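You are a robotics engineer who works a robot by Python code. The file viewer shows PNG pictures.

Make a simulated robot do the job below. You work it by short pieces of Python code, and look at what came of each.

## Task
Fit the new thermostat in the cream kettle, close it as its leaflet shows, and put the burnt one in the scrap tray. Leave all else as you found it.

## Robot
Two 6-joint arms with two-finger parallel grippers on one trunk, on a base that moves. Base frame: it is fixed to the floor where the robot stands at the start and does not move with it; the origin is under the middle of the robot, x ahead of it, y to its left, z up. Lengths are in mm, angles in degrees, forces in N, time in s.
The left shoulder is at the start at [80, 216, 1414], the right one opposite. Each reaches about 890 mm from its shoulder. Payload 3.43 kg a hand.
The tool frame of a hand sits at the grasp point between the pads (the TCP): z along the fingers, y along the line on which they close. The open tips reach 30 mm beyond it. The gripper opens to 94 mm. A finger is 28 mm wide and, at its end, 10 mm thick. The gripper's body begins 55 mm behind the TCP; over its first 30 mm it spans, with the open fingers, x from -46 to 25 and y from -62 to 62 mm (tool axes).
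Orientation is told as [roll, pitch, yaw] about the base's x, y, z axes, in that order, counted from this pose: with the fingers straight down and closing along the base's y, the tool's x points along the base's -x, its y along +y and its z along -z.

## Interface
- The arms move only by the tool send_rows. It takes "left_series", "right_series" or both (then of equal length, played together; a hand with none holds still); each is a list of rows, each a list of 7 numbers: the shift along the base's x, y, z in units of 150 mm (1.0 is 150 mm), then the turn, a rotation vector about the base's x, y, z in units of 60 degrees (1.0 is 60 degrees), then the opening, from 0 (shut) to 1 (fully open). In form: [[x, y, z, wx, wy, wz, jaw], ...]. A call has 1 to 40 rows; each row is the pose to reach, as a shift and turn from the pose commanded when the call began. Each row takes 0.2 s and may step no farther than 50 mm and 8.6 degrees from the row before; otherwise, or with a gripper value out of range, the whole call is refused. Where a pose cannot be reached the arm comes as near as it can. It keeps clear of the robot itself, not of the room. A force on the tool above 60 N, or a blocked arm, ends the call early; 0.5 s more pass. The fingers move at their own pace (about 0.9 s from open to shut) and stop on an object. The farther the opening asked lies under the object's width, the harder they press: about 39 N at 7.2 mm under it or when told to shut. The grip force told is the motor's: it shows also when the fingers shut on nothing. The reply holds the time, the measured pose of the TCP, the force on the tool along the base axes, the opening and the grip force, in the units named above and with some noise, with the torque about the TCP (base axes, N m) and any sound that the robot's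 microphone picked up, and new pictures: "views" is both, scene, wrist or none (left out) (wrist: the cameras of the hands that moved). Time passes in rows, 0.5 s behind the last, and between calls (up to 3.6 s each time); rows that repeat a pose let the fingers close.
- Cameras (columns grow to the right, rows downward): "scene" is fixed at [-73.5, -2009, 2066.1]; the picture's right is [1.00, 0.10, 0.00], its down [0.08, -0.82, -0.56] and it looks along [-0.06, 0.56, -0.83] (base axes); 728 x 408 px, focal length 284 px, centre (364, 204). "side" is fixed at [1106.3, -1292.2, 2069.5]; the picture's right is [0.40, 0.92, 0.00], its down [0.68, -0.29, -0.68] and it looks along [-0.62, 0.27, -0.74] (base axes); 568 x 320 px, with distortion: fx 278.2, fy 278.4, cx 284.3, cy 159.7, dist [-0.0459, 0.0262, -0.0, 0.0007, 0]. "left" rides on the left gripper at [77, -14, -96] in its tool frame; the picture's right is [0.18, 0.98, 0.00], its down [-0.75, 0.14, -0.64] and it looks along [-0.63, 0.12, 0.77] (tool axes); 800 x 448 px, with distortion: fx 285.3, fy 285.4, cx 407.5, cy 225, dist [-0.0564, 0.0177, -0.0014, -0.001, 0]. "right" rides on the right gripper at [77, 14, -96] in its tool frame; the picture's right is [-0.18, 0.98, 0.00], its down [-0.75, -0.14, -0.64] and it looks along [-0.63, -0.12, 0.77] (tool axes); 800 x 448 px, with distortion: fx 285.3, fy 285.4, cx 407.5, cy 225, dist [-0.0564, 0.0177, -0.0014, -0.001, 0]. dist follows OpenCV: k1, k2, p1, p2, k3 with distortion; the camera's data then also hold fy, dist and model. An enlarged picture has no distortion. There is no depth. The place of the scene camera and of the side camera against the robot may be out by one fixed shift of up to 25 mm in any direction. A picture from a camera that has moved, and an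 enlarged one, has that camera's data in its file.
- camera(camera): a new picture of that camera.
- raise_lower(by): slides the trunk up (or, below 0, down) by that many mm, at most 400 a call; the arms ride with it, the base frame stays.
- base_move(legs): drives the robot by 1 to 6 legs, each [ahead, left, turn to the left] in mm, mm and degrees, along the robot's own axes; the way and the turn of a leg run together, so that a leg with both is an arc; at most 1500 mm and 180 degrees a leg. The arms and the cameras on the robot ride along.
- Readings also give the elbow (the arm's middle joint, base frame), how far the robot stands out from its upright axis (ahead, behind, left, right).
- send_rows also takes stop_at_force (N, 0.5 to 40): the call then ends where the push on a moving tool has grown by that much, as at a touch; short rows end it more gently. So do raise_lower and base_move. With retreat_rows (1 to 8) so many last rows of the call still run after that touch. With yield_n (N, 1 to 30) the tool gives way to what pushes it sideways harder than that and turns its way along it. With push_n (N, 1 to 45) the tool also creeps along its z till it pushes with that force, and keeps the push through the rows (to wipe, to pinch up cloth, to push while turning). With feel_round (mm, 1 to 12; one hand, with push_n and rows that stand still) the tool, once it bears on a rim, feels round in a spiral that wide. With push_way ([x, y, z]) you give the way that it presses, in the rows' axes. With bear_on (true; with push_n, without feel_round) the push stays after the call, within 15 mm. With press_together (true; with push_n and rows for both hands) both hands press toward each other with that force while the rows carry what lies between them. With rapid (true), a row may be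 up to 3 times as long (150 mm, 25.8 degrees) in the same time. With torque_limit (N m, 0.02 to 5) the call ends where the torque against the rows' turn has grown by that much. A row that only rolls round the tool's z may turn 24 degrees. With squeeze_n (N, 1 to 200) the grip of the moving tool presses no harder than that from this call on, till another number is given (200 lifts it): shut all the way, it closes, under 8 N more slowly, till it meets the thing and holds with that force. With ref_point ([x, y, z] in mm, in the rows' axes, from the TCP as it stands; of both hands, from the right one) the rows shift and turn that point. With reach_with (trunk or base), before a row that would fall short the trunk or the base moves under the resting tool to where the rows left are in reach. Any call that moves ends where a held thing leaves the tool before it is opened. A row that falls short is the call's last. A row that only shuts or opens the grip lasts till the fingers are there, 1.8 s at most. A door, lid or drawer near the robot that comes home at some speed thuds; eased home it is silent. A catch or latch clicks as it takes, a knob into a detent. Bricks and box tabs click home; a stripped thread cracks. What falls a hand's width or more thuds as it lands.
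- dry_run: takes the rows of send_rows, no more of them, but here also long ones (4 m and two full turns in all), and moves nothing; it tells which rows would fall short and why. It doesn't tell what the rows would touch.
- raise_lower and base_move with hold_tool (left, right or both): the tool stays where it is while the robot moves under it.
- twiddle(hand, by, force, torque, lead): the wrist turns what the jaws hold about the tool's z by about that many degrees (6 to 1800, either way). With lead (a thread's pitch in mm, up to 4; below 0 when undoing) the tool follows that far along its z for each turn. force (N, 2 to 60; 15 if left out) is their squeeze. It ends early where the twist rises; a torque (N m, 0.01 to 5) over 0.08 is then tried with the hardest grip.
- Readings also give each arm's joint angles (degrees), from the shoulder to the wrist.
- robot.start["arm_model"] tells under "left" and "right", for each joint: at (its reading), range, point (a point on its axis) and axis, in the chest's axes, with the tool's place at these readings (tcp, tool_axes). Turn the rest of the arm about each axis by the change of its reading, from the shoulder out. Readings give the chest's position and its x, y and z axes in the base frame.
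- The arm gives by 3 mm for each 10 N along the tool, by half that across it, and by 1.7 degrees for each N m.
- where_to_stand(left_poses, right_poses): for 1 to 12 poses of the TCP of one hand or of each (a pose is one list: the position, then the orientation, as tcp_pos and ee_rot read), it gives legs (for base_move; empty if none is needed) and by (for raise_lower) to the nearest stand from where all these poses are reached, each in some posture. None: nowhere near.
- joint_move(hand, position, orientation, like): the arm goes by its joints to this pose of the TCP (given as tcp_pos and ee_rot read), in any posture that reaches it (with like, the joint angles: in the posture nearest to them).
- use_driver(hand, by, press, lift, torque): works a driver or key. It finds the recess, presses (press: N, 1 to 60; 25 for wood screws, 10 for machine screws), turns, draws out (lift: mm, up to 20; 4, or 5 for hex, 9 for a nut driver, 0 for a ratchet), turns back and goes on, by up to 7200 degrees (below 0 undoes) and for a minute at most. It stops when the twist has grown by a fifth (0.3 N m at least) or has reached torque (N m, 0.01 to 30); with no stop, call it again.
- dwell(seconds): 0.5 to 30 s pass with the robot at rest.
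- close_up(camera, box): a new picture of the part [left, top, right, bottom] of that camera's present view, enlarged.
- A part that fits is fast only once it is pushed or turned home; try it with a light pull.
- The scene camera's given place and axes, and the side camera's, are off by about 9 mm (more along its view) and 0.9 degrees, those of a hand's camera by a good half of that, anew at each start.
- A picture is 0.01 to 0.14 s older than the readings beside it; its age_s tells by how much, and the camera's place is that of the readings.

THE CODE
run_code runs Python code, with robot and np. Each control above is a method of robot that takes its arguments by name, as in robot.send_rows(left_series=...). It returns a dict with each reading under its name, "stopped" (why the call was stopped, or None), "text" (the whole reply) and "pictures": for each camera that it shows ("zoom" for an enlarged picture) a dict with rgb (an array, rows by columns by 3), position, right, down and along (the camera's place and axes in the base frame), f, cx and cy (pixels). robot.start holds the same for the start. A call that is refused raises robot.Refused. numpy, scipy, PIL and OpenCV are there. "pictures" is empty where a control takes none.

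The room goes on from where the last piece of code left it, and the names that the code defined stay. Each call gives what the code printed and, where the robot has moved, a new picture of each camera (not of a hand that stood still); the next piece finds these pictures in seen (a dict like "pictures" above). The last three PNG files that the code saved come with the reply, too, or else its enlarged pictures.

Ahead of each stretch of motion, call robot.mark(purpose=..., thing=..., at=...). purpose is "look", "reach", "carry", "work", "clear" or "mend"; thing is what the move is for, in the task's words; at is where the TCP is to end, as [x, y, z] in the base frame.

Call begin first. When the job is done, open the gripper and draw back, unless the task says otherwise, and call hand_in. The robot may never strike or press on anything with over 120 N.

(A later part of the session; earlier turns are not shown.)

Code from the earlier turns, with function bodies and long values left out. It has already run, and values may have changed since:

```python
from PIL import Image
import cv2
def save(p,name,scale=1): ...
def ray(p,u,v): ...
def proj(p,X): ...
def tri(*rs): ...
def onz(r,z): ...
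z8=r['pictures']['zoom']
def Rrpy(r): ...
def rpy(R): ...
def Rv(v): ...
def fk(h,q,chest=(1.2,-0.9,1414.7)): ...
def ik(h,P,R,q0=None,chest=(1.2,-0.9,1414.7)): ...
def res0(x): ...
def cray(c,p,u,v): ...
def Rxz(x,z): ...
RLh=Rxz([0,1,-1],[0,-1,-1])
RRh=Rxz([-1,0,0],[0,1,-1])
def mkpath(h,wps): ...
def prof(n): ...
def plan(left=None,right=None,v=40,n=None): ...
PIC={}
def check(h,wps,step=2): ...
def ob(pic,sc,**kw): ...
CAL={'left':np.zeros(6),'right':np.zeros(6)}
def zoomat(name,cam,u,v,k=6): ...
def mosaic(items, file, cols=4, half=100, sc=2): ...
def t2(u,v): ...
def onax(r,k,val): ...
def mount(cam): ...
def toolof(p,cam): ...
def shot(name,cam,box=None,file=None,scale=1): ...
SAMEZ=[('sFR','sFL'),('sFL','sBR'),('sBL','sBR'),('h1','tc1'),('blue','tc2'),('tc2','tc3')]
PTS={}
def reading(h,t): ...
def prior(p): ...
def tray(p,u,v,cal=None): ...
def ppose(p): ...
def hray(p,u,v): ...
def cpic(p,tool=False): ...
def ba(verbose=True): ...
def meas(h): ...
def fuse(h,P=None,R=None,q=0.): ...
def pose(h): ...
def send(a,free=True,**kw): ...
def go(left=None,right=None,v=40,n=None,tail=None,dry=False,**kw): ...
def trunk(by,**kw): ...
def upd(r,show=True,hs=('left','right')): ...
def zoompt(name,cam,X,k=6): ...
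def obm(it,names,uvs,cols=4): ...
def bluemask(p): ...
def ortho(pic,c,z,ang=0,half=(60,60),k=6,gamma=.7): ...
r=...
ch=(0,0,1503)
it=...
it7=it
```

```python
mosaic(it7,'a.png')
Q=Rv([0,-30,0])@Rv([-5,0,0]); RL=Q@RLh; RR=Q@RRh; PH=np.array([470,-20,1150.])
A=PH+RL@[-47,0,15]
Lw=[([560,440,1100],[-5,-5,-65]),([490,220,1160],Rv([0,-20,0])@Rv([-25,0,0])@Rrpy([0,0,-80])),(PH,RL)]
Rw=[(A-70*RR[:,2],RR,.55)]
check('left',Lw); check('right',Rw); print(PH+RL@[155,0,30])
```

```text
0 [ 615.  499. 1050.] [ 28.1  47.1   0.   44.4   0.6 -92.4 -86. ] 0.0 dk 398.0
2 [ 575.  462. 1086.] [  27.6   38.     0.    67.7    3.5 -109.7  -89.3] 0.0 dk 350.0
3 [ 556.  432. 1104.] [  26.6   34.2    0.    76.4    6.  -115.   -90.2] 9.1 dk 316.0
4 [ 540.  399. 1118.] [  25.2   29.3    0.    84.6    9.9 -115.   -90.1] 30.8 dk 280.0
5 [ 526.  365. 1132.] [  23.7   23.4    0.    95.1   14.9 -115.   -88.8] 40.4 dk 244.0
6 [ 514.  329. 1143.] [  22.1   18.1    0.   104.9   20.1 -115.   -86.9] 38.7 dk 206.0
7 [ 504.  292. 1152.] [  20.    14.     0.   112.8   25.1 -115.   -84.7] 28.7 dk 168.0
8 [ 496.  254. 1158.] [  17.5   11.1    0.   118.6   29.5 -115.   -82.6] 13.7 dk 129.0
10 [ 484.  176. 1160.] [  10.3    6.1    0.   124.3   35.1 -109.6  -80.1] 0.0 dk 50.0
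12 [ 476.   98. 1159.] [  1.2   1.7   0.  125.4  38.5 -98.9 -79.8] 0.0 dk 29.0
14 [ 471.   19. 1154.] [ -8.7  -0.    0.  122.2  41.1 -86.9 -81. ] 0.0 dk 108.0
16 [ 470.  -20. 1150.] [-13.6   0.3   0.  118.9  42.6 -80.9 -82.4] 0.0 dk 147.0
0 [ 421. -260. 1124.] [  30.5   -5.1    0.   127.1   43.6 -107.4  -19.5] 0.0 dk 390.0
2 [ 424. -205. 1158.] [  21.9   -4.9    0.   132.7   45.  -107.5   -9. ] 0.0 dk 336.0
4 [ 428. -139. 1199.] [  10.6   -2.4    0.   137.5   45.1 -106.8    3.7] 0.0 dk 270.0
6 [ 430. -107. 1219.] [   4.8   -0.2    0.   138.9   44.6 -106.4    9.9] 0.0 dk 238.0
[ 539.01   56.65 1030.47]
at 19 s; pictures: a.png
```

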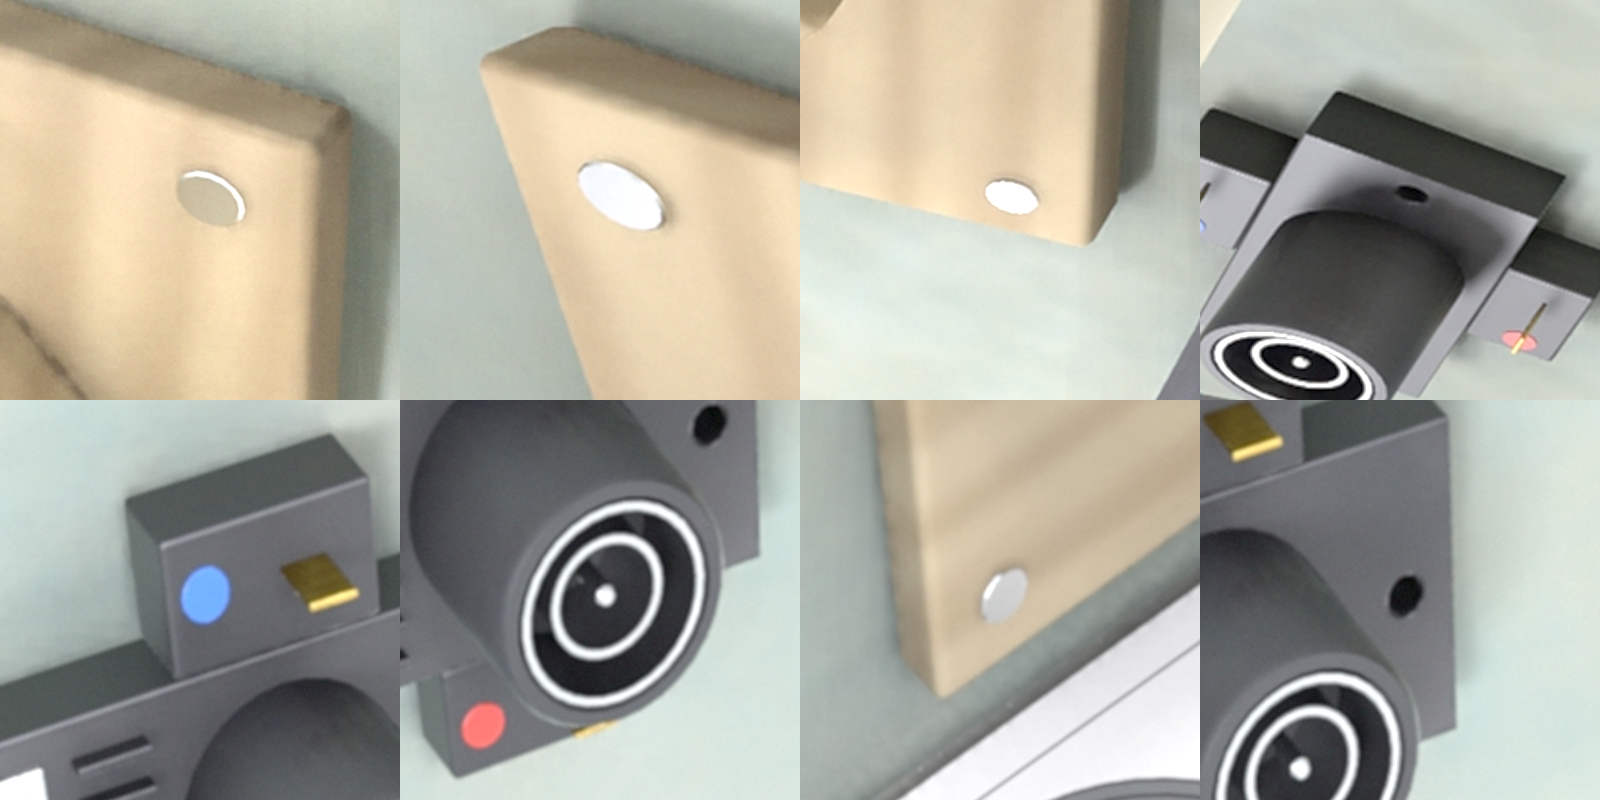

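```python
obm(it7,['sBL','sFL','sBR','h1','blue','pin','sBR','h1'],[(209,200),(620,197),(1011,198),(1412,193),(205,595),(605,596),(1006,596),(1406,596)])
ob('R7k',1.5,lugA=(561,406),lugB=(760,274),lugC=(507,593),scr=(658,453)); ob('R1k',1.5,lugA=(505,562),lugB=(730,417),scr=(588,591))
SAMEZ+= [('lugA','lugB'),('lugA','lugC')]; PTS['lugC']=onz(hray('R7k',507/1.5,593/1.5),981)
ba()
PH=np.array([470,-20,1165.]); A=PH+RL@[-47,0,15]
Lw=[([560,440,1100],Rv([0,-14,0])@Rv([-7,0,0])@Rrpy([0,0,-65])),([495,220,1160],Rv([0,-27,0])@Rv([-28,0,0])@Rrpy([0,0,-80])),(PH,RL)]
Rw=[(A-65*RR[:,2],RR,.55)]
check('left',Lw,5); go(left=Lw,right=Rw,dry=True)
```

```text
cost 9.806839993414364 {'left': array([ 3.05, -6.72, -6.22, -0.29,  0.11,  0.06]), 'right': array([-2.05, -2.29,  3.46, -0.08,  0.02, -0.28])} sd [0.77 0.3  1.02 0.06 0.09 0.07 0.75 0.2  0.94 0.05 0.09 0.08]
[[ 25.    39.44 -64.35]
 [ 24.94  21.67 -64.3 ]
 [ 14.11   0.94  29.96]
 [ 14.52   4.16  29.17]]
('left', 0) [-1.04  0.73  0.17  0.01  0.04 -0.1 ] reading [-0.47  1.01  0.6  -0.05  0.01 -0.12]
('left', 4.2) [ 1.38 -0.14 -0.05 -0.02 -0.09  0.06] reading [ 2.11  0.14 -0.12 -0.04 -0.15  0.08]
('left', 6.3) [ 0.5   0.46  0.78 -0.01 -0.08  0.11] reading [ 0.65  0.88  1.58 -0.04 -0.15  0.12]
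('left', 18.6) [-0.43  0.38  0.75 -0.08 -0.01  0.02] reading [-0.2   0.92  0.94 -0.06 -0.1   0.09]
('right', 0) [ 0.27  0.75  0.06  0.05 -0.05  0.08] reading [-0.29  1.33 -0.66  0.06 -0.04  0.18]
('right', 4.2) [ 0.17  0.5  -0.29 -0.02 -0.03 -0.01] reading [ 0.71  0.34 -0.81 -0.03 -0.06 -0.1 ]
('right', 6.3) [ 0.47  0.36 -0.79 -0.01 -0.05 -0.1 ] reading [ 1.03  0.85 -0.55  0.03 -0.13 -0.21]
('right', 18.6) [ 0.34 -0.05 -1.04 -0.02 -0.09 -0.12] reading [-0.06  0.5  -1.78 -0.02 -0.18 -0.17]
blue [ 551.88 -137.75  789.39]
corner [ 448.09 -265.93  777.61]
h1 [ 579.23 -100.17  788.88]
lf [663.43 -49.37 792.36]
lugA [495.97   6.   984.42]
lugB [486.45  35.6  984.44]
lugC [526.67  19.72 984.42]
pin [ 580.46 -127.35  810.86]
sBL [525.61 230.79 791.86]
sBR [599.82  33.4  791.87]
sFL [360.6  168.43 791.87]
sFR [434.94 -28.98 791.88]
scr [505.73  28.63 988.83]
tc1 [559.29 -94.56 788.87]
tc2 [ 543.89 -115.87  789.38]
tc3 [ 545.21 -143.06  789.38]
[0.21 0.04 0.04 0.06 0.04 0.02 0.06 0.03 0.08 0.07 0.09 0.21 0.1  0.03 0.02 0.05 0.15 0.12 0.14 0.03 0.26 0.14 0.12 0.09 0.13 0.17 0.06 0.3  0.08 0.06 0.09
 0.04 0.07 0.11 0.19 0.28 0.41 0.02 0.03 0.03 0.07 0.09 0.08 0.   0.03 0.12 0.12 0.02 0.01 0.01 0.01 0.01 0.   0.01 0.01 0.01 0.03 0.01 0.03 0.04 0.03 0.02
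 0.01 0.05]
0 [ 615.  500. 1050.] [ 28.5  44.9   0.   48.7   1.7 -92.2 -86.4] 0.0 dk 399.0
5 [ 529.  364. 1131.] [  27.8   17.6    0.   106.6   24.  -110.7  -90.4] 0.0 dk 244.0
10 [ 488.  176. 1162.] [  12.     4.1    0.   124.6   38.6 -104.3  -84.2] 0.0 dk 51.0
15 [ 470.   -7. 1165.] [-11.9   1.    0.  121.6  42.2 -84.5 -80.6] 0.0 dk 134.0
16 [ 470.  -20. 1165.] [-13.6   1.3   0.  120.7  42.4 -83.  -80.5] 0.0 dk 147.0
17 every row is in reach
at 19 s; pictures: scene, side
```

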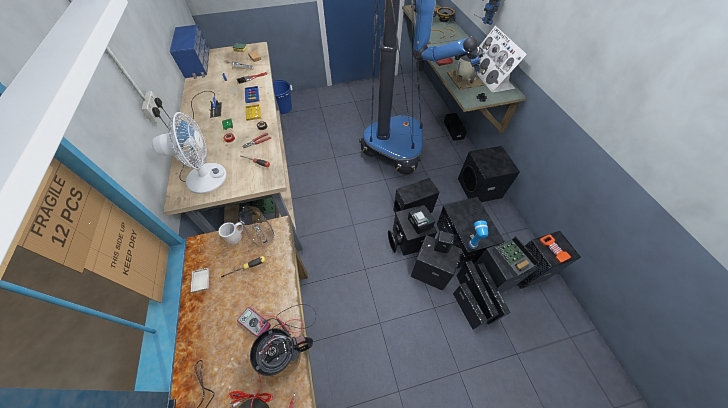

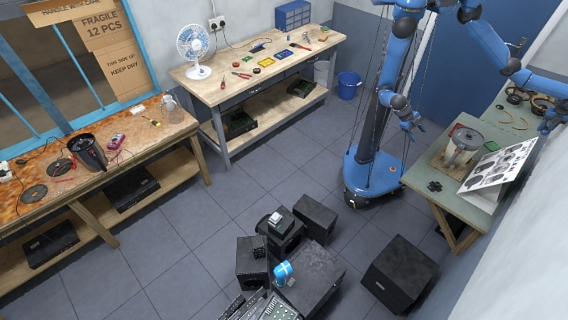

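```python
robot.mark(purpose='carry',thing='screwdriver',at=PH.tolist())
r=go(left=Lw,right=Rw)
shot('L8','left'); shot('R8','right'); shot('L8d','left',[300,0,580,240],'a.png'); shot('R8d','right',[280,0,560,200],'b.png',1.5)
```

```text
t 22.5 stopped None chest [-0.4, -0.1, 1503.4]
  left [469.8, -21.2, 1166.1] [41.9, -41.5, -120.8] F [-0.7, -0.9, 0.2] T [0.0, 0.02, 0.01] w 32.5 g 39.2 q [-13.9, 1.3, 0.0, 121.0, 42.2, -83.2, -80.2]
  right [433.0, -103.7, 1231.9] [40.0, -29.9, -0.4] F [0.0, 1.1, -0.2] T [0.03, 0.0, 0.03] w 50.9 g 0.1 q [4.1, 1.7, 0.0, 139.9, 44.4, -107.9, 12.5]
  est left [ 470.22  -21.52 1165.51] [  41.93  -41.45 -120.84] meas [ 470.22  -21.57 1165.52]
  est right [ 432.73 -104.07 1232.32] [ 40.03 -29.99  -0.29] meas [ 432.93 -104.22 1232.66]
at 23 s; pictures: scene, right, left, side, a.png, b.png
```

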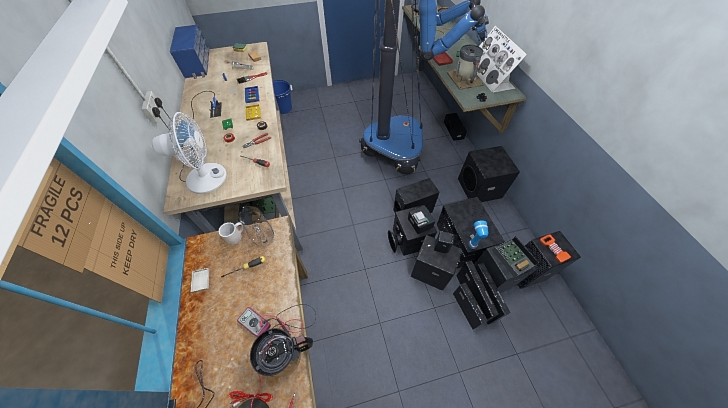

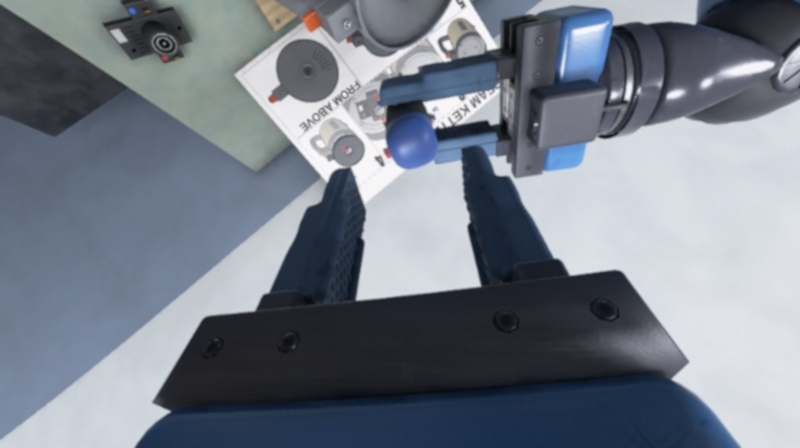

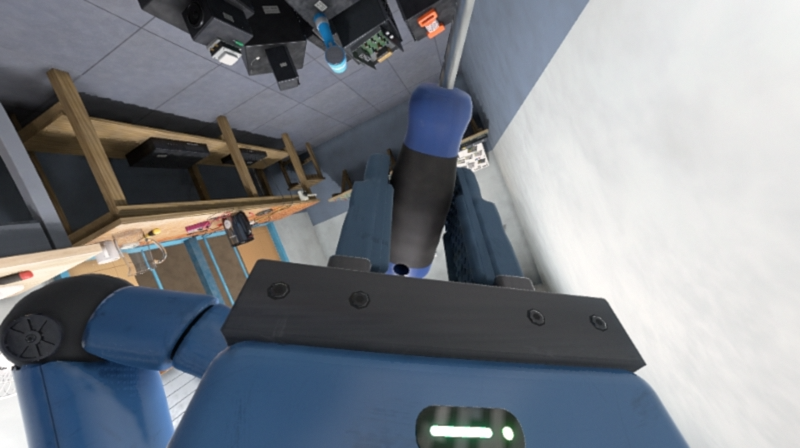

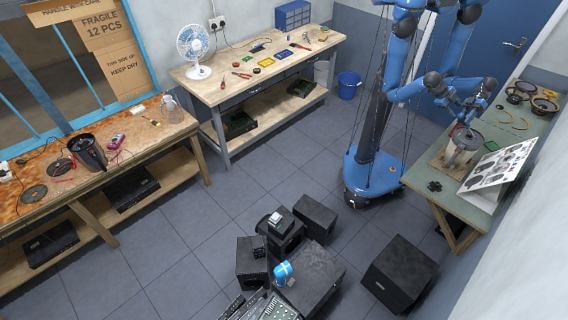

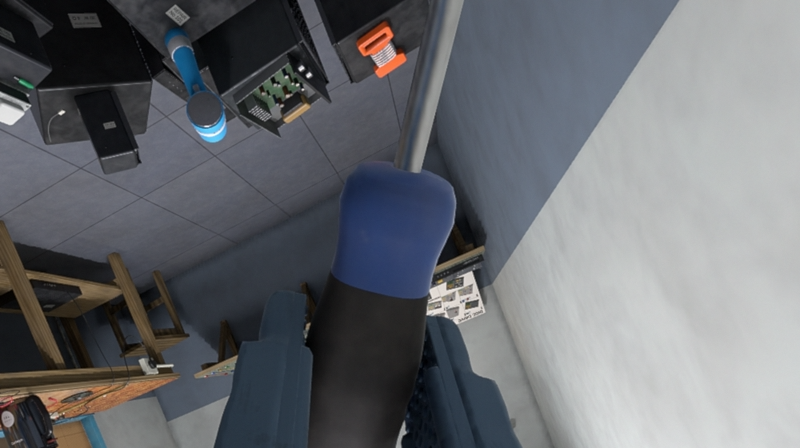

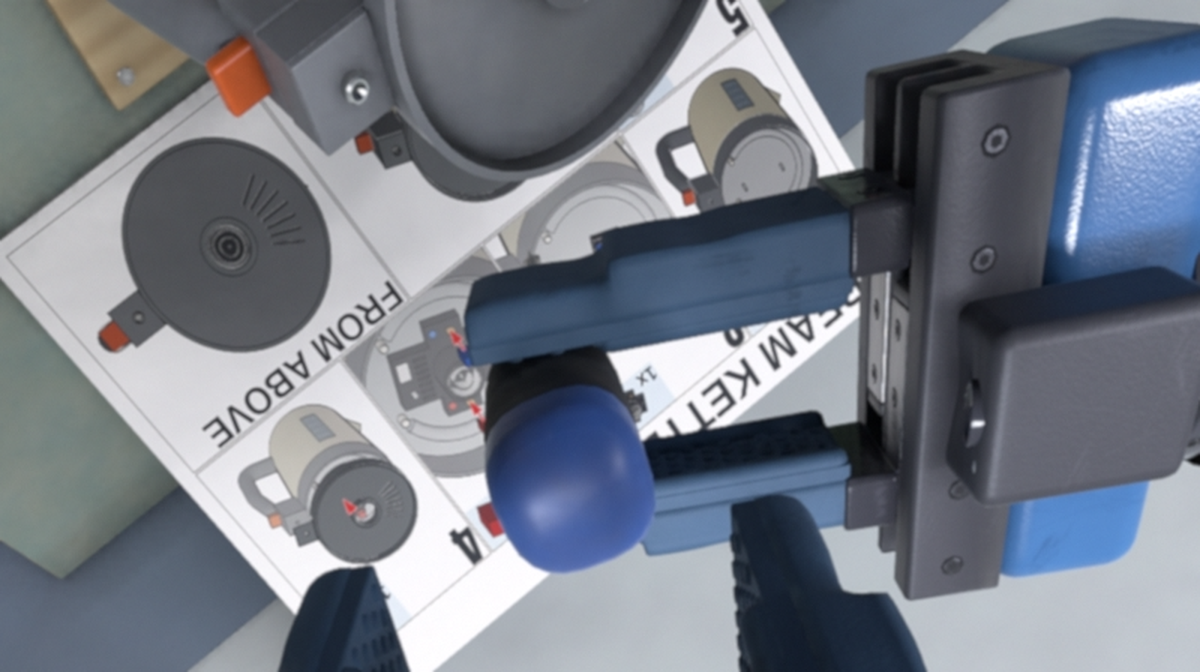

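```python
def inT(r,PR): 
    P,R=PR; return R.T@(r[0]-P),R.T@r[1]
for u,v in [(963,0),(665,241),(430,435),(300,535)]:
    print('R7',onax(inT(hray('R7d',u/1.5,v/1.5),ppose('L7')),1,0))
for u,v in [(549,385),(569,490),(572,560)]:
    print('R8',onax(inT(hray('R8d',u/1.5,v/1.5),ppose('L8')),1,0))
print('finger tip',onax(inT(hray('R8d',470/1.5,366/1.5),ppose('L8')),0,-14))
for u,v in [(446,0),(408,168)]: print('L',onax(tray('L8d',u,v),2,20),onax(tray('L8d',u,v),2,23))
zoomat('sd8','side',465,118); save(PIC['sd8'],'a.png',2)
zoomat('sc8','scene',478,36); save(PIC['sc8'],'b.png',2)
zoomat('R8k','right',350,30); save(PIC['R8k'],'c.png',1.5)
```

```text
R7 [137.55   0.    25.2 ]
R7 [61.73  0.   20.36]
R7 [-2.63  0.   15.43]
R7 [-38.46   0.    14.23]
R8 [21.22  0.   16.97]
R8 [-39.71   0.    12.63]
R8 [-67.11   0.    12.37]
finger tip [-14.   -17.96  29.32]
L [82.17 -0.58 20.  ] [82.23 -0.08 23.  ]
L [53.1   0.28 20.  ] [52.45  0.81 23.  ]
at 23 s; pictures: a.png, b.png, c.png
```

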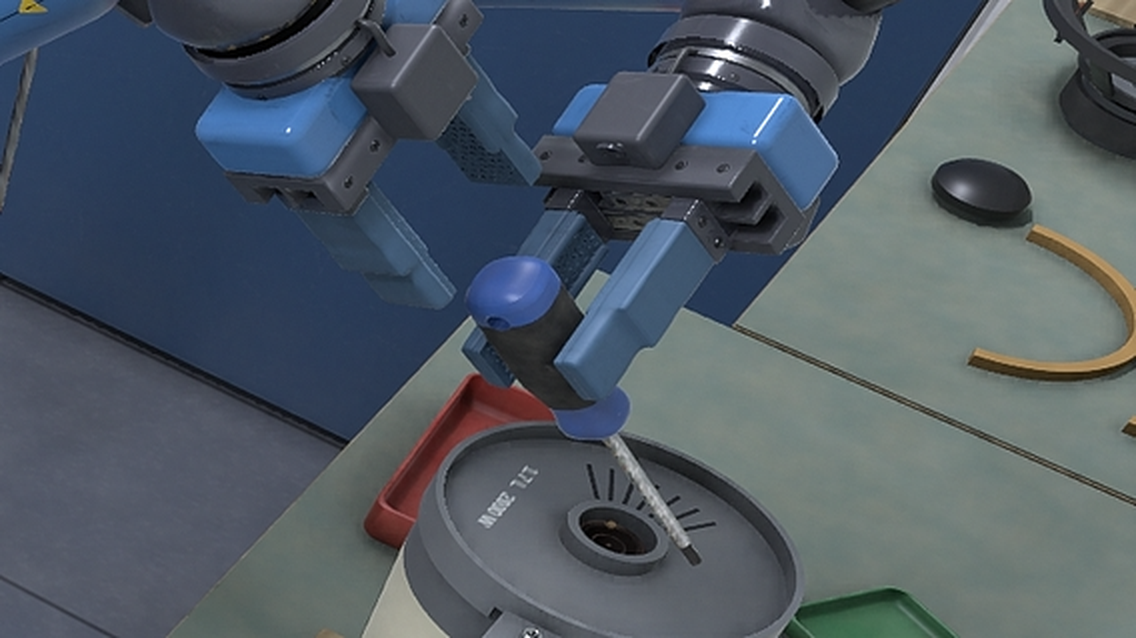

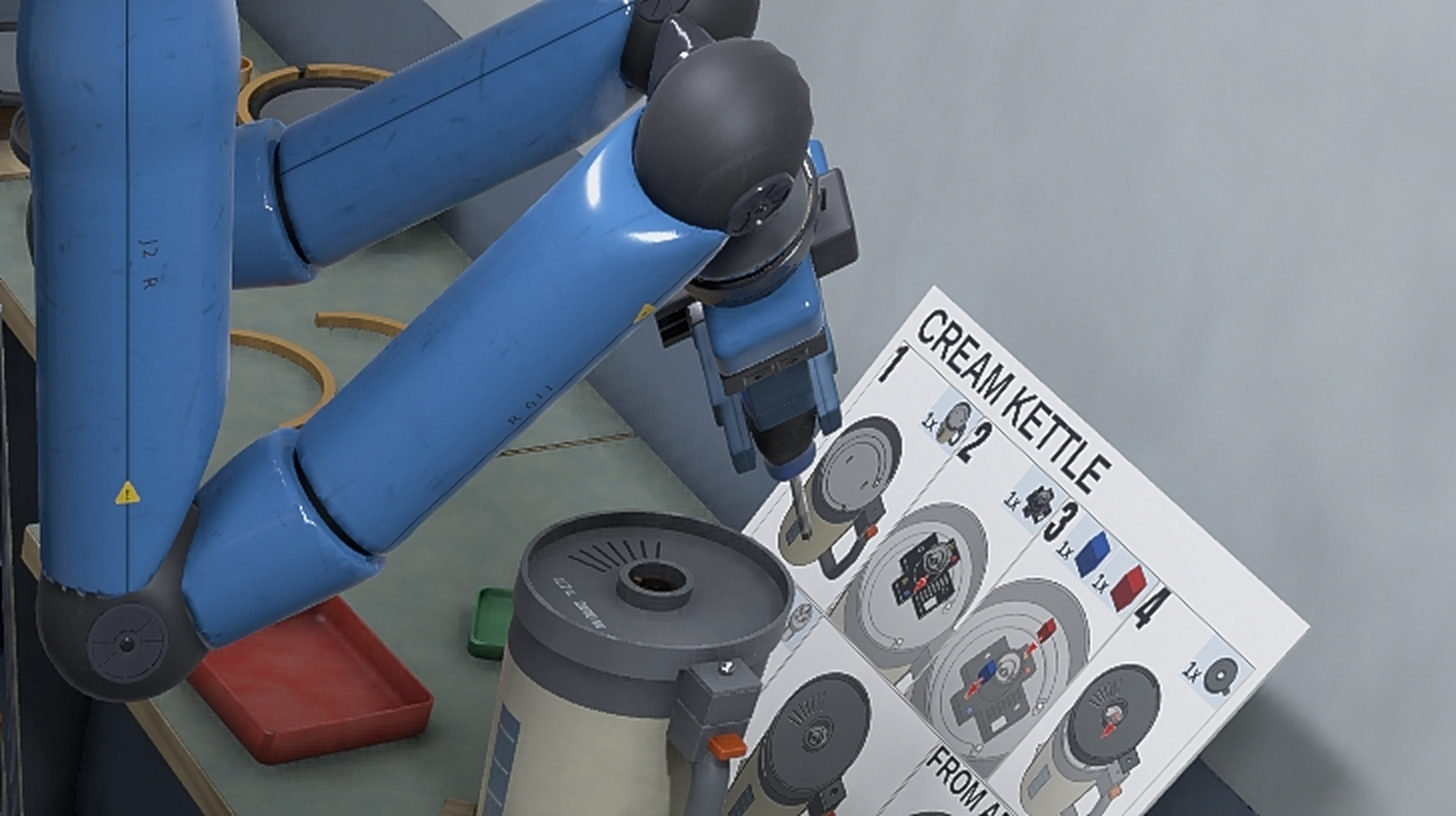

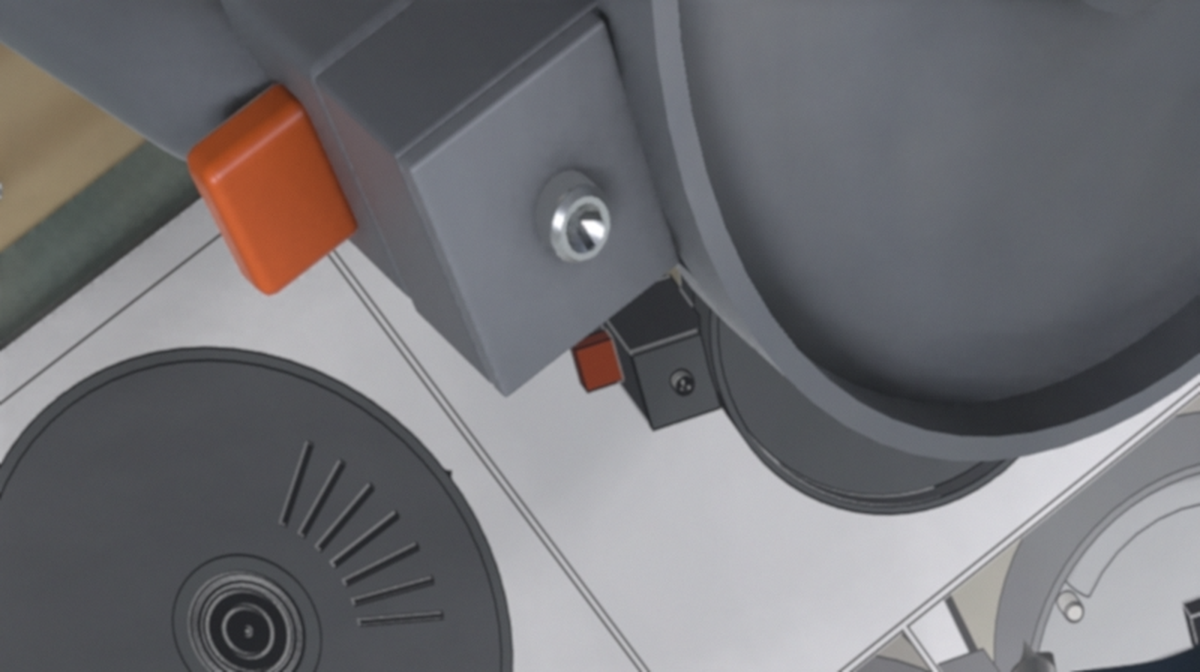

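```python
ob('R8k',1.5,lugA=(413,168),lugB=(604,21),lugC=(507,394),scr=(585,227))
PL,RLn=pose('left')
def hand_pose(x):
    P=PL+RLn@np.array([x,0.2,16+0.066*x]); z=RLn@np.array([1,-0.003,0.066]); xr=RLn[:,1]*np.sign(RLn[:,1]@RR[:,0]); return P,Rxz(xr,z)
for x in (-48,-40,-32):
    go(right=[(*hand_pose(-85),.5),(*hand_pose(x),.47)],v=15,dry=True)
# left finger tips as the right camera sees them, in the left tool frame
zoomat('R8f','right',420,125,5); save(PIC['R8f'],'a.png',1.5)
im=cv2.resize(PIC['R8f']['rgb'],None,fx=2,fy=2); im=(255*(im/255.)**.6).astype(np.uint8)
cp=cpic('R8f',True); PR,RRn=pose('right')
for y in (-16.25,16.25):
    X=np.array([[-14,y,-30],[-14,y,30],[14,y,30],[14,y,-30]]); uv=proj(cp,(X@RLn.T+PL-PR)@RRn)*2
    cv2.polylines(im,[uv.round().astype(np.int32)],False,(255,0,0),1)
Image.fromarray(im).save('a.png')
```

```text
7 every row is in reach
7 every row is in reach
8 every row is in reach
at 23 s; pictures: scene, side, a.png
```

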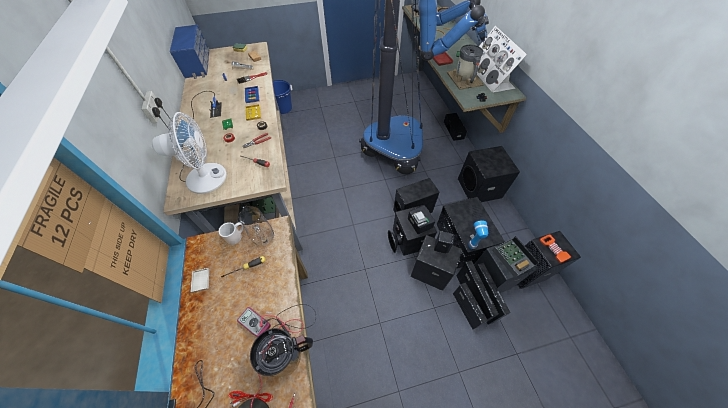

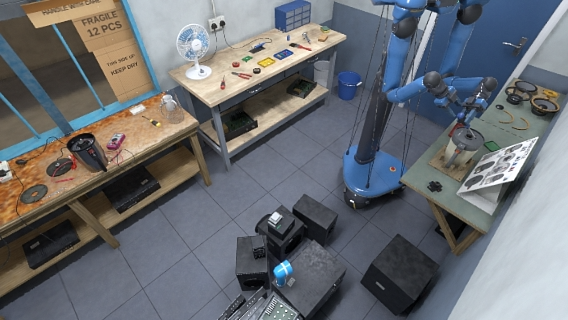

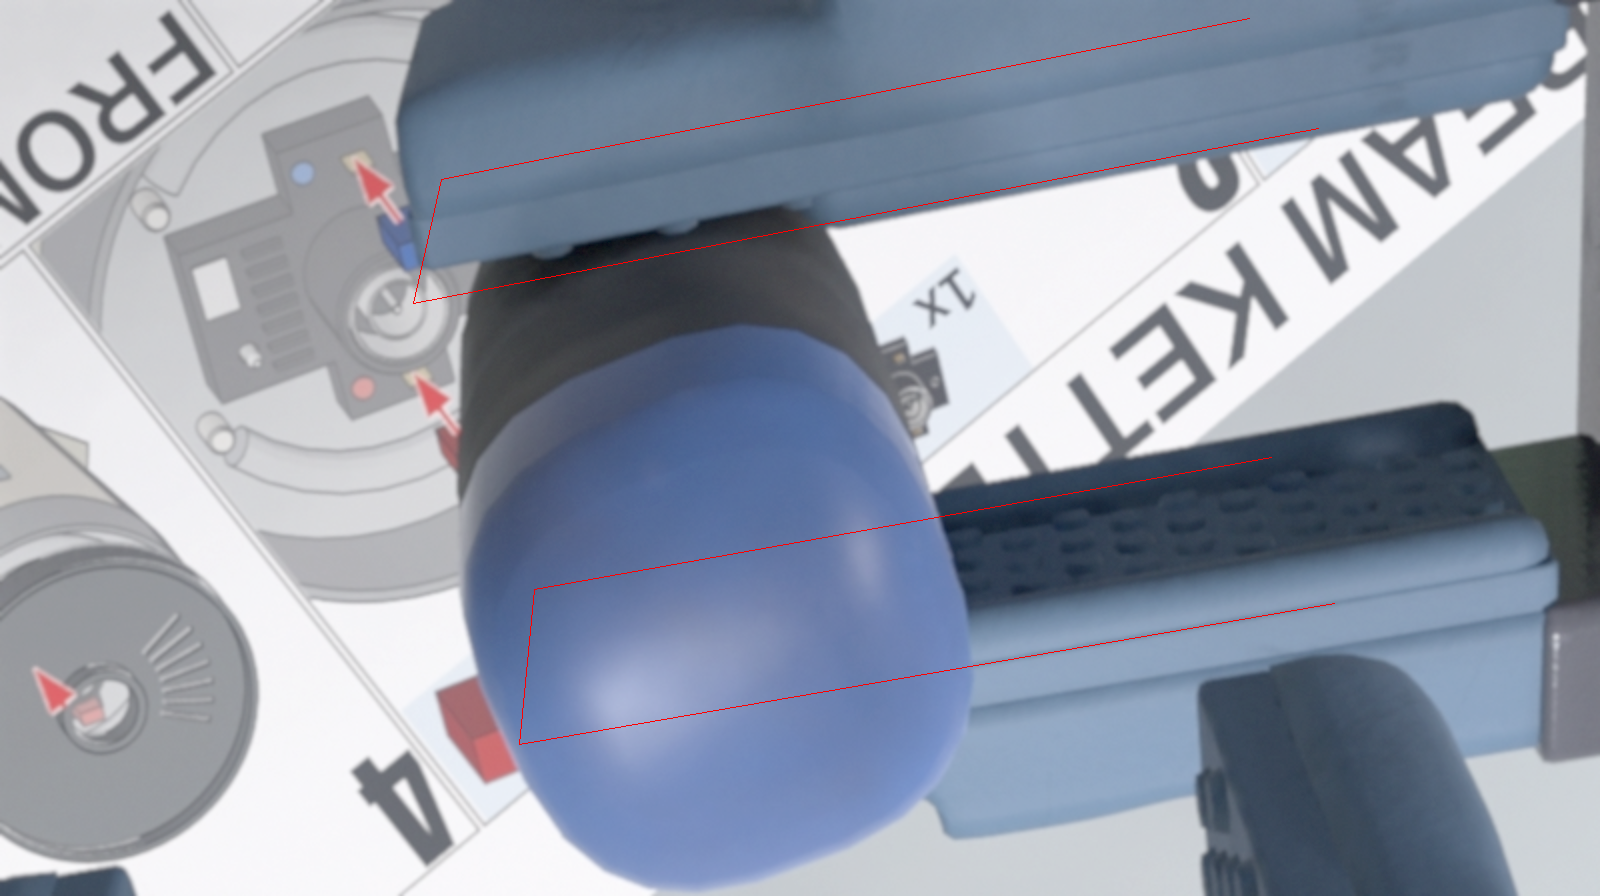

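```python
def hand_pose(x):
    P=PL+RLn@np.array([x,-0.8,16+0.066*x]); z=RLn@np.array([1,-0.003,0.066]); xr=RLn[:,1]*np.sign(RLn[:,1]@RR[:,0]); return P,Rxz(xr,z)
robot.mark(purpose='reach',thing='screwdriver',at=hand_pose(-48.5)[0].tolist())
r=go(right=[(*hand_pose(-88),.52),(*hand_pose(-48.5),.45)],v=14,tail=[None,0,0,0],squeeze_n=200)
print(r['left_contact_force'],r['left_torque'],r['left_width'])
shot('R9d','right',[280,40,560,300],'a.png',1.5); zoomat('sd9','side',465,118); save(PIC['sd9'],'b.png',2)
```

```text
t 25.3 stopped None chest [-0.6, -0.2, 1503.4]
  right [453.9, -61.3, 1188.8] [36.4, -29.9, 0.1] F [-0.9, 2.4, 1.3] T [0.01, -0.03, -0.01] w 28.1 g 39.0 q [-6.2, 0.2, 0.0, 133.2, 33.6, -98.3, 11.7]
  * left_mean force: [0.67, -1.89, -1.29]
  * right_mean force: [-1.06, 2.08, 0.75]
  est right [ 454.4   -62.24 1189.65] [ 36.35 -29.91   0.11] meas [ 453.88  -61.99 1189.29]
[0.9, -3.3, -2.3] [0.06, 0.06, 0.1] 32.5
at 25 s; pictures: scene, right, side, a.png, b.png
```

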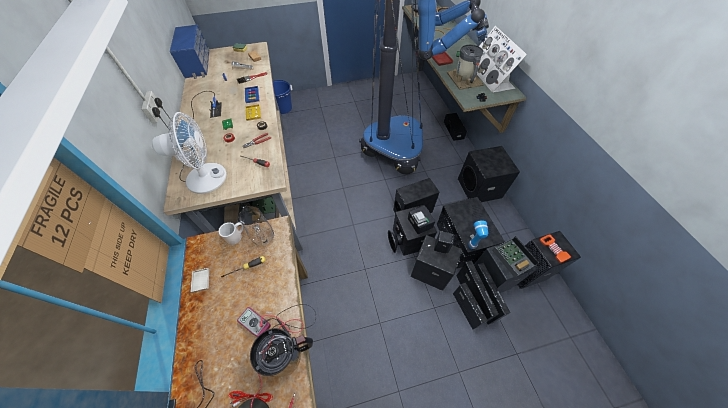

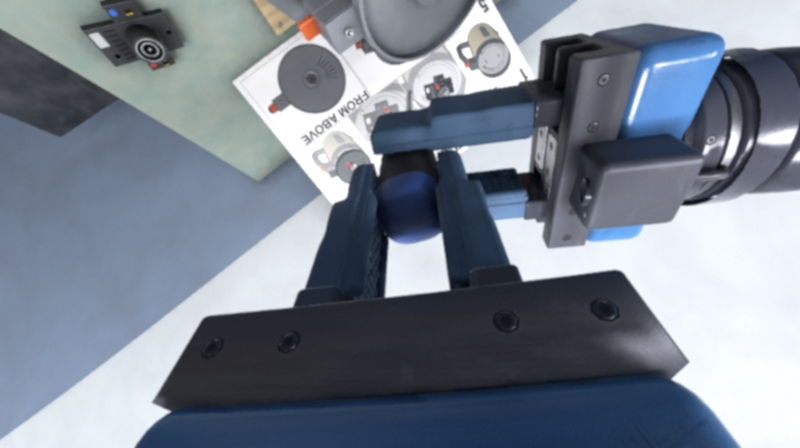

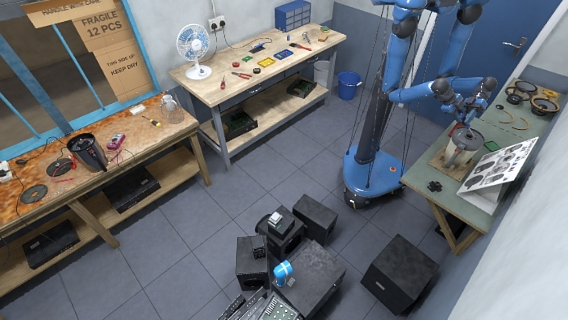

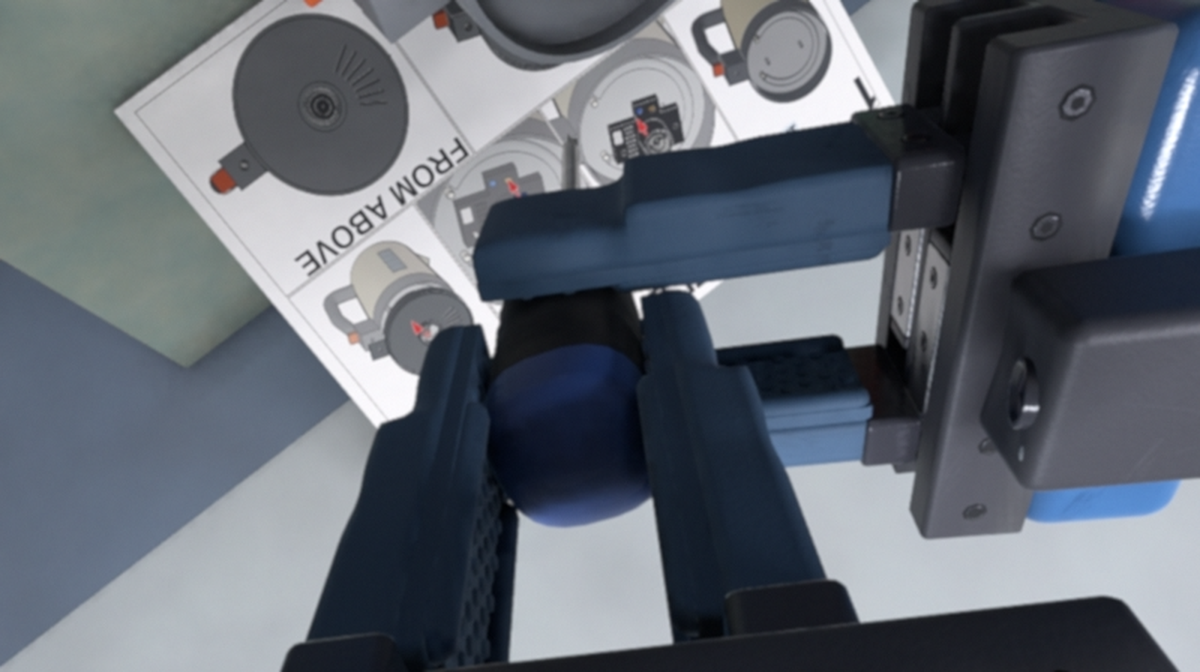

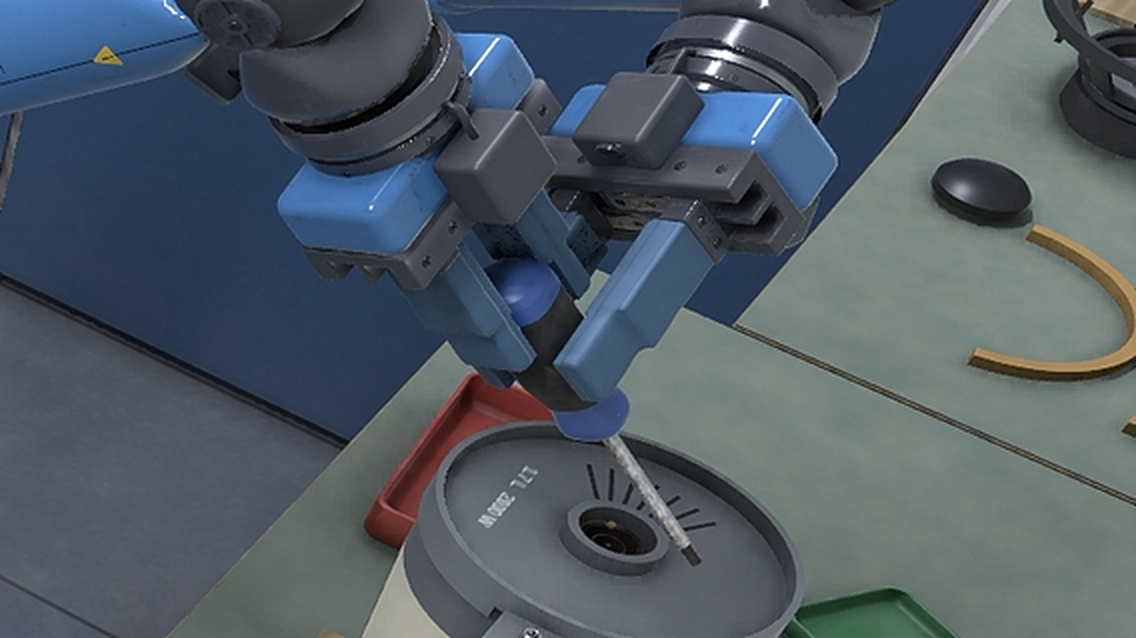

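```python
HO=(pose('left'),pose('right'))
PL,RLn=pose('left')
robot.mark(purpose='clear',thing='screwdriver',at=(PL-60*RLn[:,2]).tolist())
a=plan(left=[(PL-60*RLn[:,2]+4*RLn[:,0],None,.55)],v=18)
rows=[[0]*6+[.5],[0]*6+[.55]]+[x[:6]+[.55] for x in a['left_series']]
r=send({'left_series':rows}); print(r['right_width'],r['right_contact_force'])
shot('R10','right'); shot('R10d','right',[280,20,560,260],'a.png',1.5); shot('L10','left'); shot('L10d','left',[300,0,580,240],'b.png',1.5)
print('bench LF',onz(cray('side',z8,307/2,277/2),777),'seam',onz(cray('side',z8,435/2,328/2),777),'red',[onz(cray('scene',PIC['sc8'],u/2,v/2),800) for u,v in [(268,738),(435,703),(335,595)]],onz(cray('side',z8,268/2,358/2),800))
```

```text
t 27.8 stopped None chest [-0.5, -0.2, 1503.4]
  left [452.8, 30.1, 1196.3] [42.0, -41.7, -120.7] F [-0.4, -0.2, 0.3] T [-0.02, 0.0, 0.01] w 51.2 g 0.1 q [-5.3, -0.1, 0.0, 128.9, 47.2, -92.4, -80.5]
  est left [ 452.45   28.7  1196.25] [  41.95  -41.56 -120.76] meas [ 452.42   30.06 1196.2 ]
28.1 [0.0, 0.1, 0.0]
bench LF [134.8 571.7 777. ] seam [243.8 621.2 777. ] red [array([289. , 262.4, 800. ]), array([404. , 317.5, 800. ]), array([343.5, 451.7, 800. ])] [227.4 408.8 800. ]
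at 28 s; pictures: scene, left, side, a.png, b.png
```

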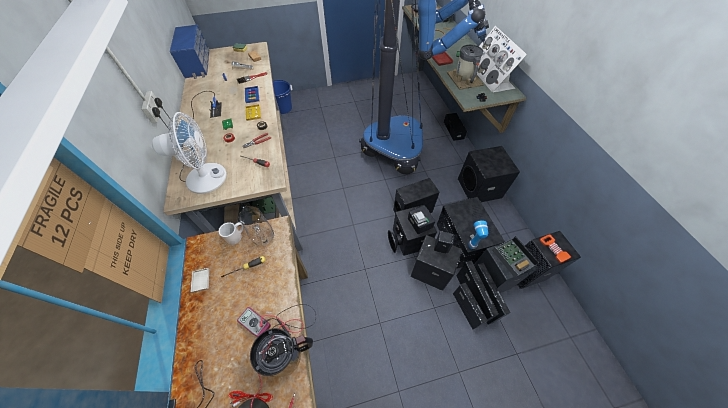

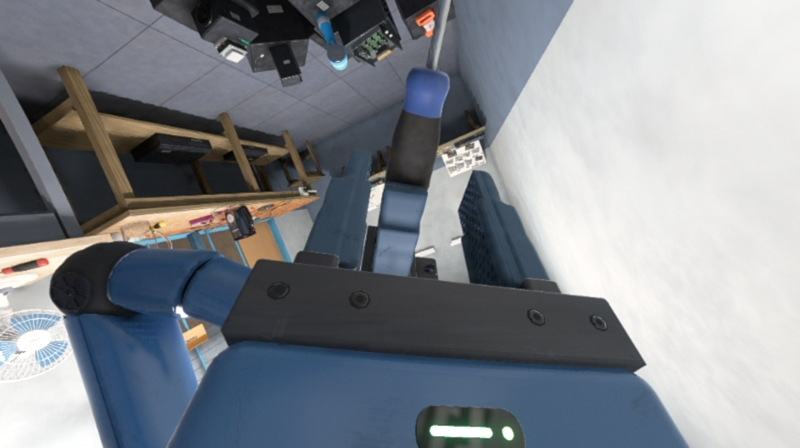

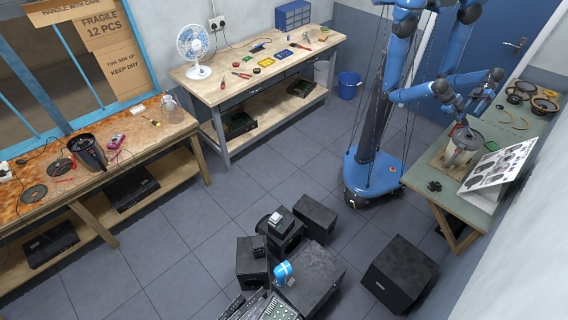

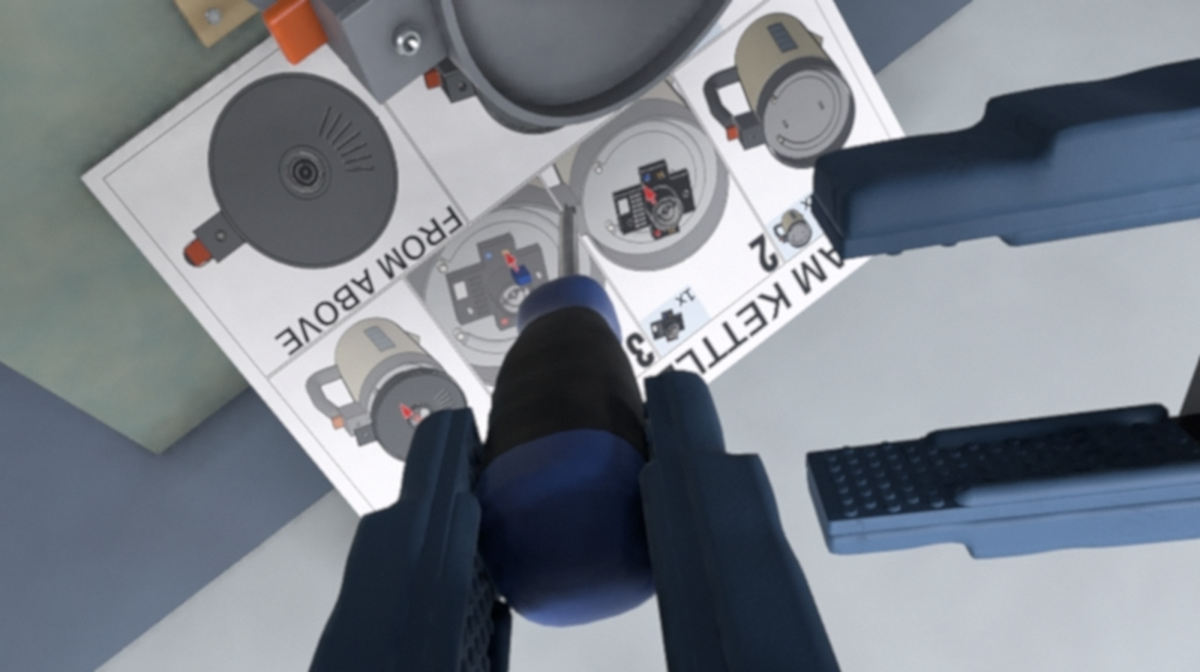

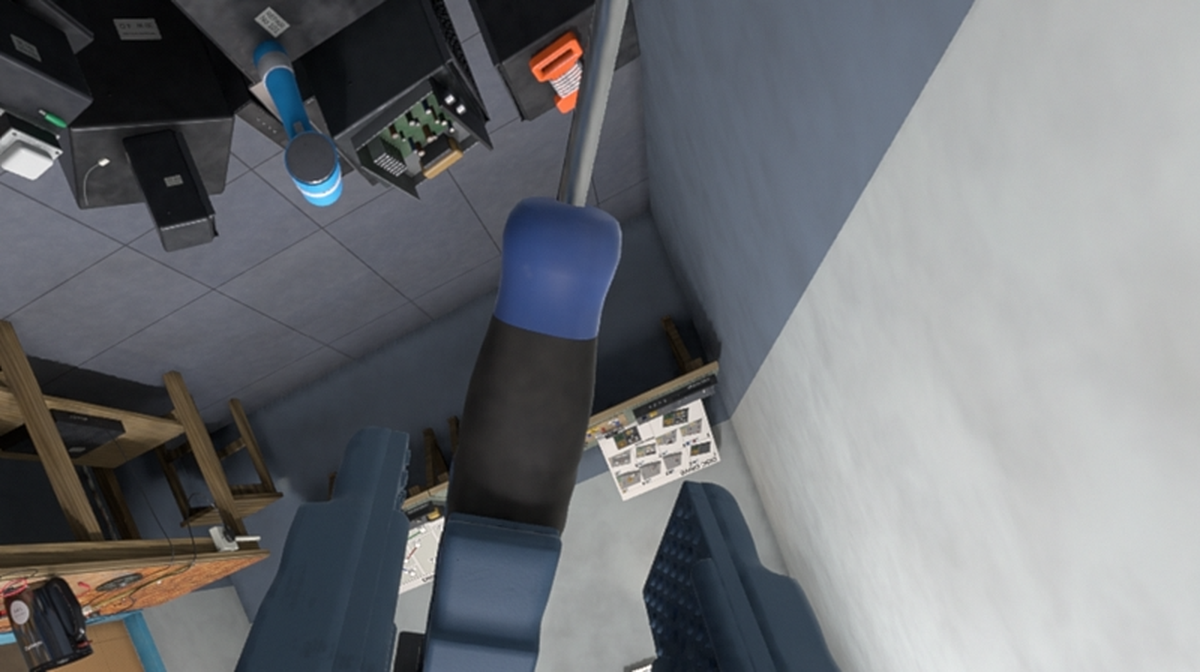

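```python
print('tip',onax(tray('R10d',569/1.5,205/1.5),2,201))
robot.mark(purpose='carry',thing='screwdriver',at=[506,29,1200])
def base(legs,**kw):
    r=upd(robot.base_move(legs=legs,**kw)); print(r['robot x, y, heading'])
    for h in CAL: fuse(h)
    return r
r=base([[-65,-170,0]])
SCR=PTS['scr'].copy()
RLo=Rv([0,0,20])@Rrpy([-20,0,0])
PL,RLn=pose('left'); PR,RRn=pose('right')
Lw=[(PL+[5,130,0],Rv([0,-28,0])@Rv([-40,0,0])@Rrpy([0,0,-55])),([430,130,1120],Rv([0,-15,0])@Rv([-28,0,0])@Rrpy([0,0,-5])),([450,180,1052],RLo,.55)]
Rw=[(PR+[50,60,30],[22,-20,10]),([SCR[0]-5,SCR[1]-20,1225],[1,-1,38]),([SCR[0],SCR[1],1208],[0,0,40])]
check('left',Lw); check('right',Rw)
```

```text
tip [ -0.19   0.93 201.  ]
t 29.8 stopped None chest [-62.7, -166.6, 1503.6]
  left [389.2, -138.3, 1196.9] [41.9, -41.7, -120.9] F [-0.5, 0.2, 0.7] T [-0.02, -0.01, -0.03] w 51.2 g 0.0 q [-5.4, -0.1, 0.0, 128.9, 47.1, -92.4, -80.4]
  right [391.0, -229.6, 1187.9] [36.0, -29.8, 0.4] F [0.0, 0.1, -0.8] T [-0.07, 0.03, -0.01] w 28.1 g 38.3 q [-6.2, 0.3, 0.0, 133.1, 33.4, -98.4, 11.7]
[-65.7, -171.6, 0.2]
0 [ 389. -129. 1197.] [ -3.9  -0.2   0.  129.3  47.4 -93.6 -78.8] 0.0 dk 269.0
2 [ 390.  -84. 1197.] [  3.1   0.    0.  130.7  48.4 -99.1 -70.1] 0.0 dk 227.0
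4 [ 392.  -35. 1197.] [  10.4    1.7    0.   130.9   48.8 -105.4  -59.3] 0.0 dk 182.0
6 [ 395.    7. 1196.] [  15.9    4.1    0.   129.9   48.3 -111.   -48.3] 0.0 dk 144.0
8 [ 402.   44. 1184.] [  20.     6.7    0.   126.2   46.8 -114.8  -38.8] 0.0 dk 110.0
9 [ 407.   61. 1175.] [  21.6    7.4    0.   123.6   45.4 -115.   -34.9] 3.9 dk 94.0
10 [ 412.   77. 1164.] [  22.9    8.3    0.   120.5   43.7 -115.   -31.1] 7.0 dk 80.0
11 [ 417.   93. 1152.] [  24.     9.3    0.   117.3   41.8 -115.   -27.2] 8.8 dk 66.0
12 [ 422.  108. 1140.] [  24.9   10.4    0.   113.9   39.6 -115.   -23.3] 9.2 dk 55.0
13 [ 427.  122. 1127.] [  25.6   11.7    0.   110.6   37.1 -115.   -19.3] 8.5 dk 47.0
14 [ 432.  136. 1114.] [  26.1   13.     0.   107.5   34.2 -115.   -15.2] 6.8 dk 43.0
15 [ 437.  149. 1100.] [  26.3   14.2    0.   104.3   31.1 -115.   -11.1] 3.2 dk 43.0
16 [ 441.  160. 1085.] [  26.4   15.4    0.   100.9   27.9 -114.5   -6.8] 0.0 dk 47.0
18 [ 449.  177. 1058.] [  26.    17.     0.    94.6   22.4 -111.8    0.3] 0.0 dk 56.0
19 [ 450.  180. 1052.] [  25.9   17.4    0.    93.2   21.3 -111.2    1.8] 0.0 dk 58.0
0 [ 399. -222. 1193.] [  -8.2    3.1    0.   131.9   31.5 -101.    13.4] 0.0 dk 358.0
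2 [ 433. -184. 1215.] [ -16.3   17.1    0.   122.9   23.6 -113.1   18.1] 0.0 dk 313.0
3 [ 449. -155. 1219.] [ -21.1   22.9    0.   115.6   18.5 -115.    17.1] 7.2 dk 283.0
4 [ 461. -126. 1221.] [ -25.2   27.8    0.   107.5   14.4 -115.    14.6] 17.3 dk 253.0
5 [ 471.  -97. 1223.] [ -28.7   33.1    0.    98.5   10.9 -115.    11.6] 24.0 dk 224.0
6 [ 480.  -67. 1224.] [ -31.9   39.2    0.    88.     7.7 -115.     8.2] 26.0 dk 194.0
7 [ 489.  -35. 1225.] [ -35.1   46.3    0.    75.8    4.6 -115.     4.8] 20.6 dk 163.0
8 [ 498.   -0. 1225.] [ -38.    53.3    0.    63.8    1.8 -115.     1.7] 5.0 dk 129.0
10 [ 506.   29. 1208.] [ -40.1   58.     0.    51.4    0.1 -109.3    0.1] 0.0 dk 103.0
at 30 s; pictures: scene, right, left, side
```

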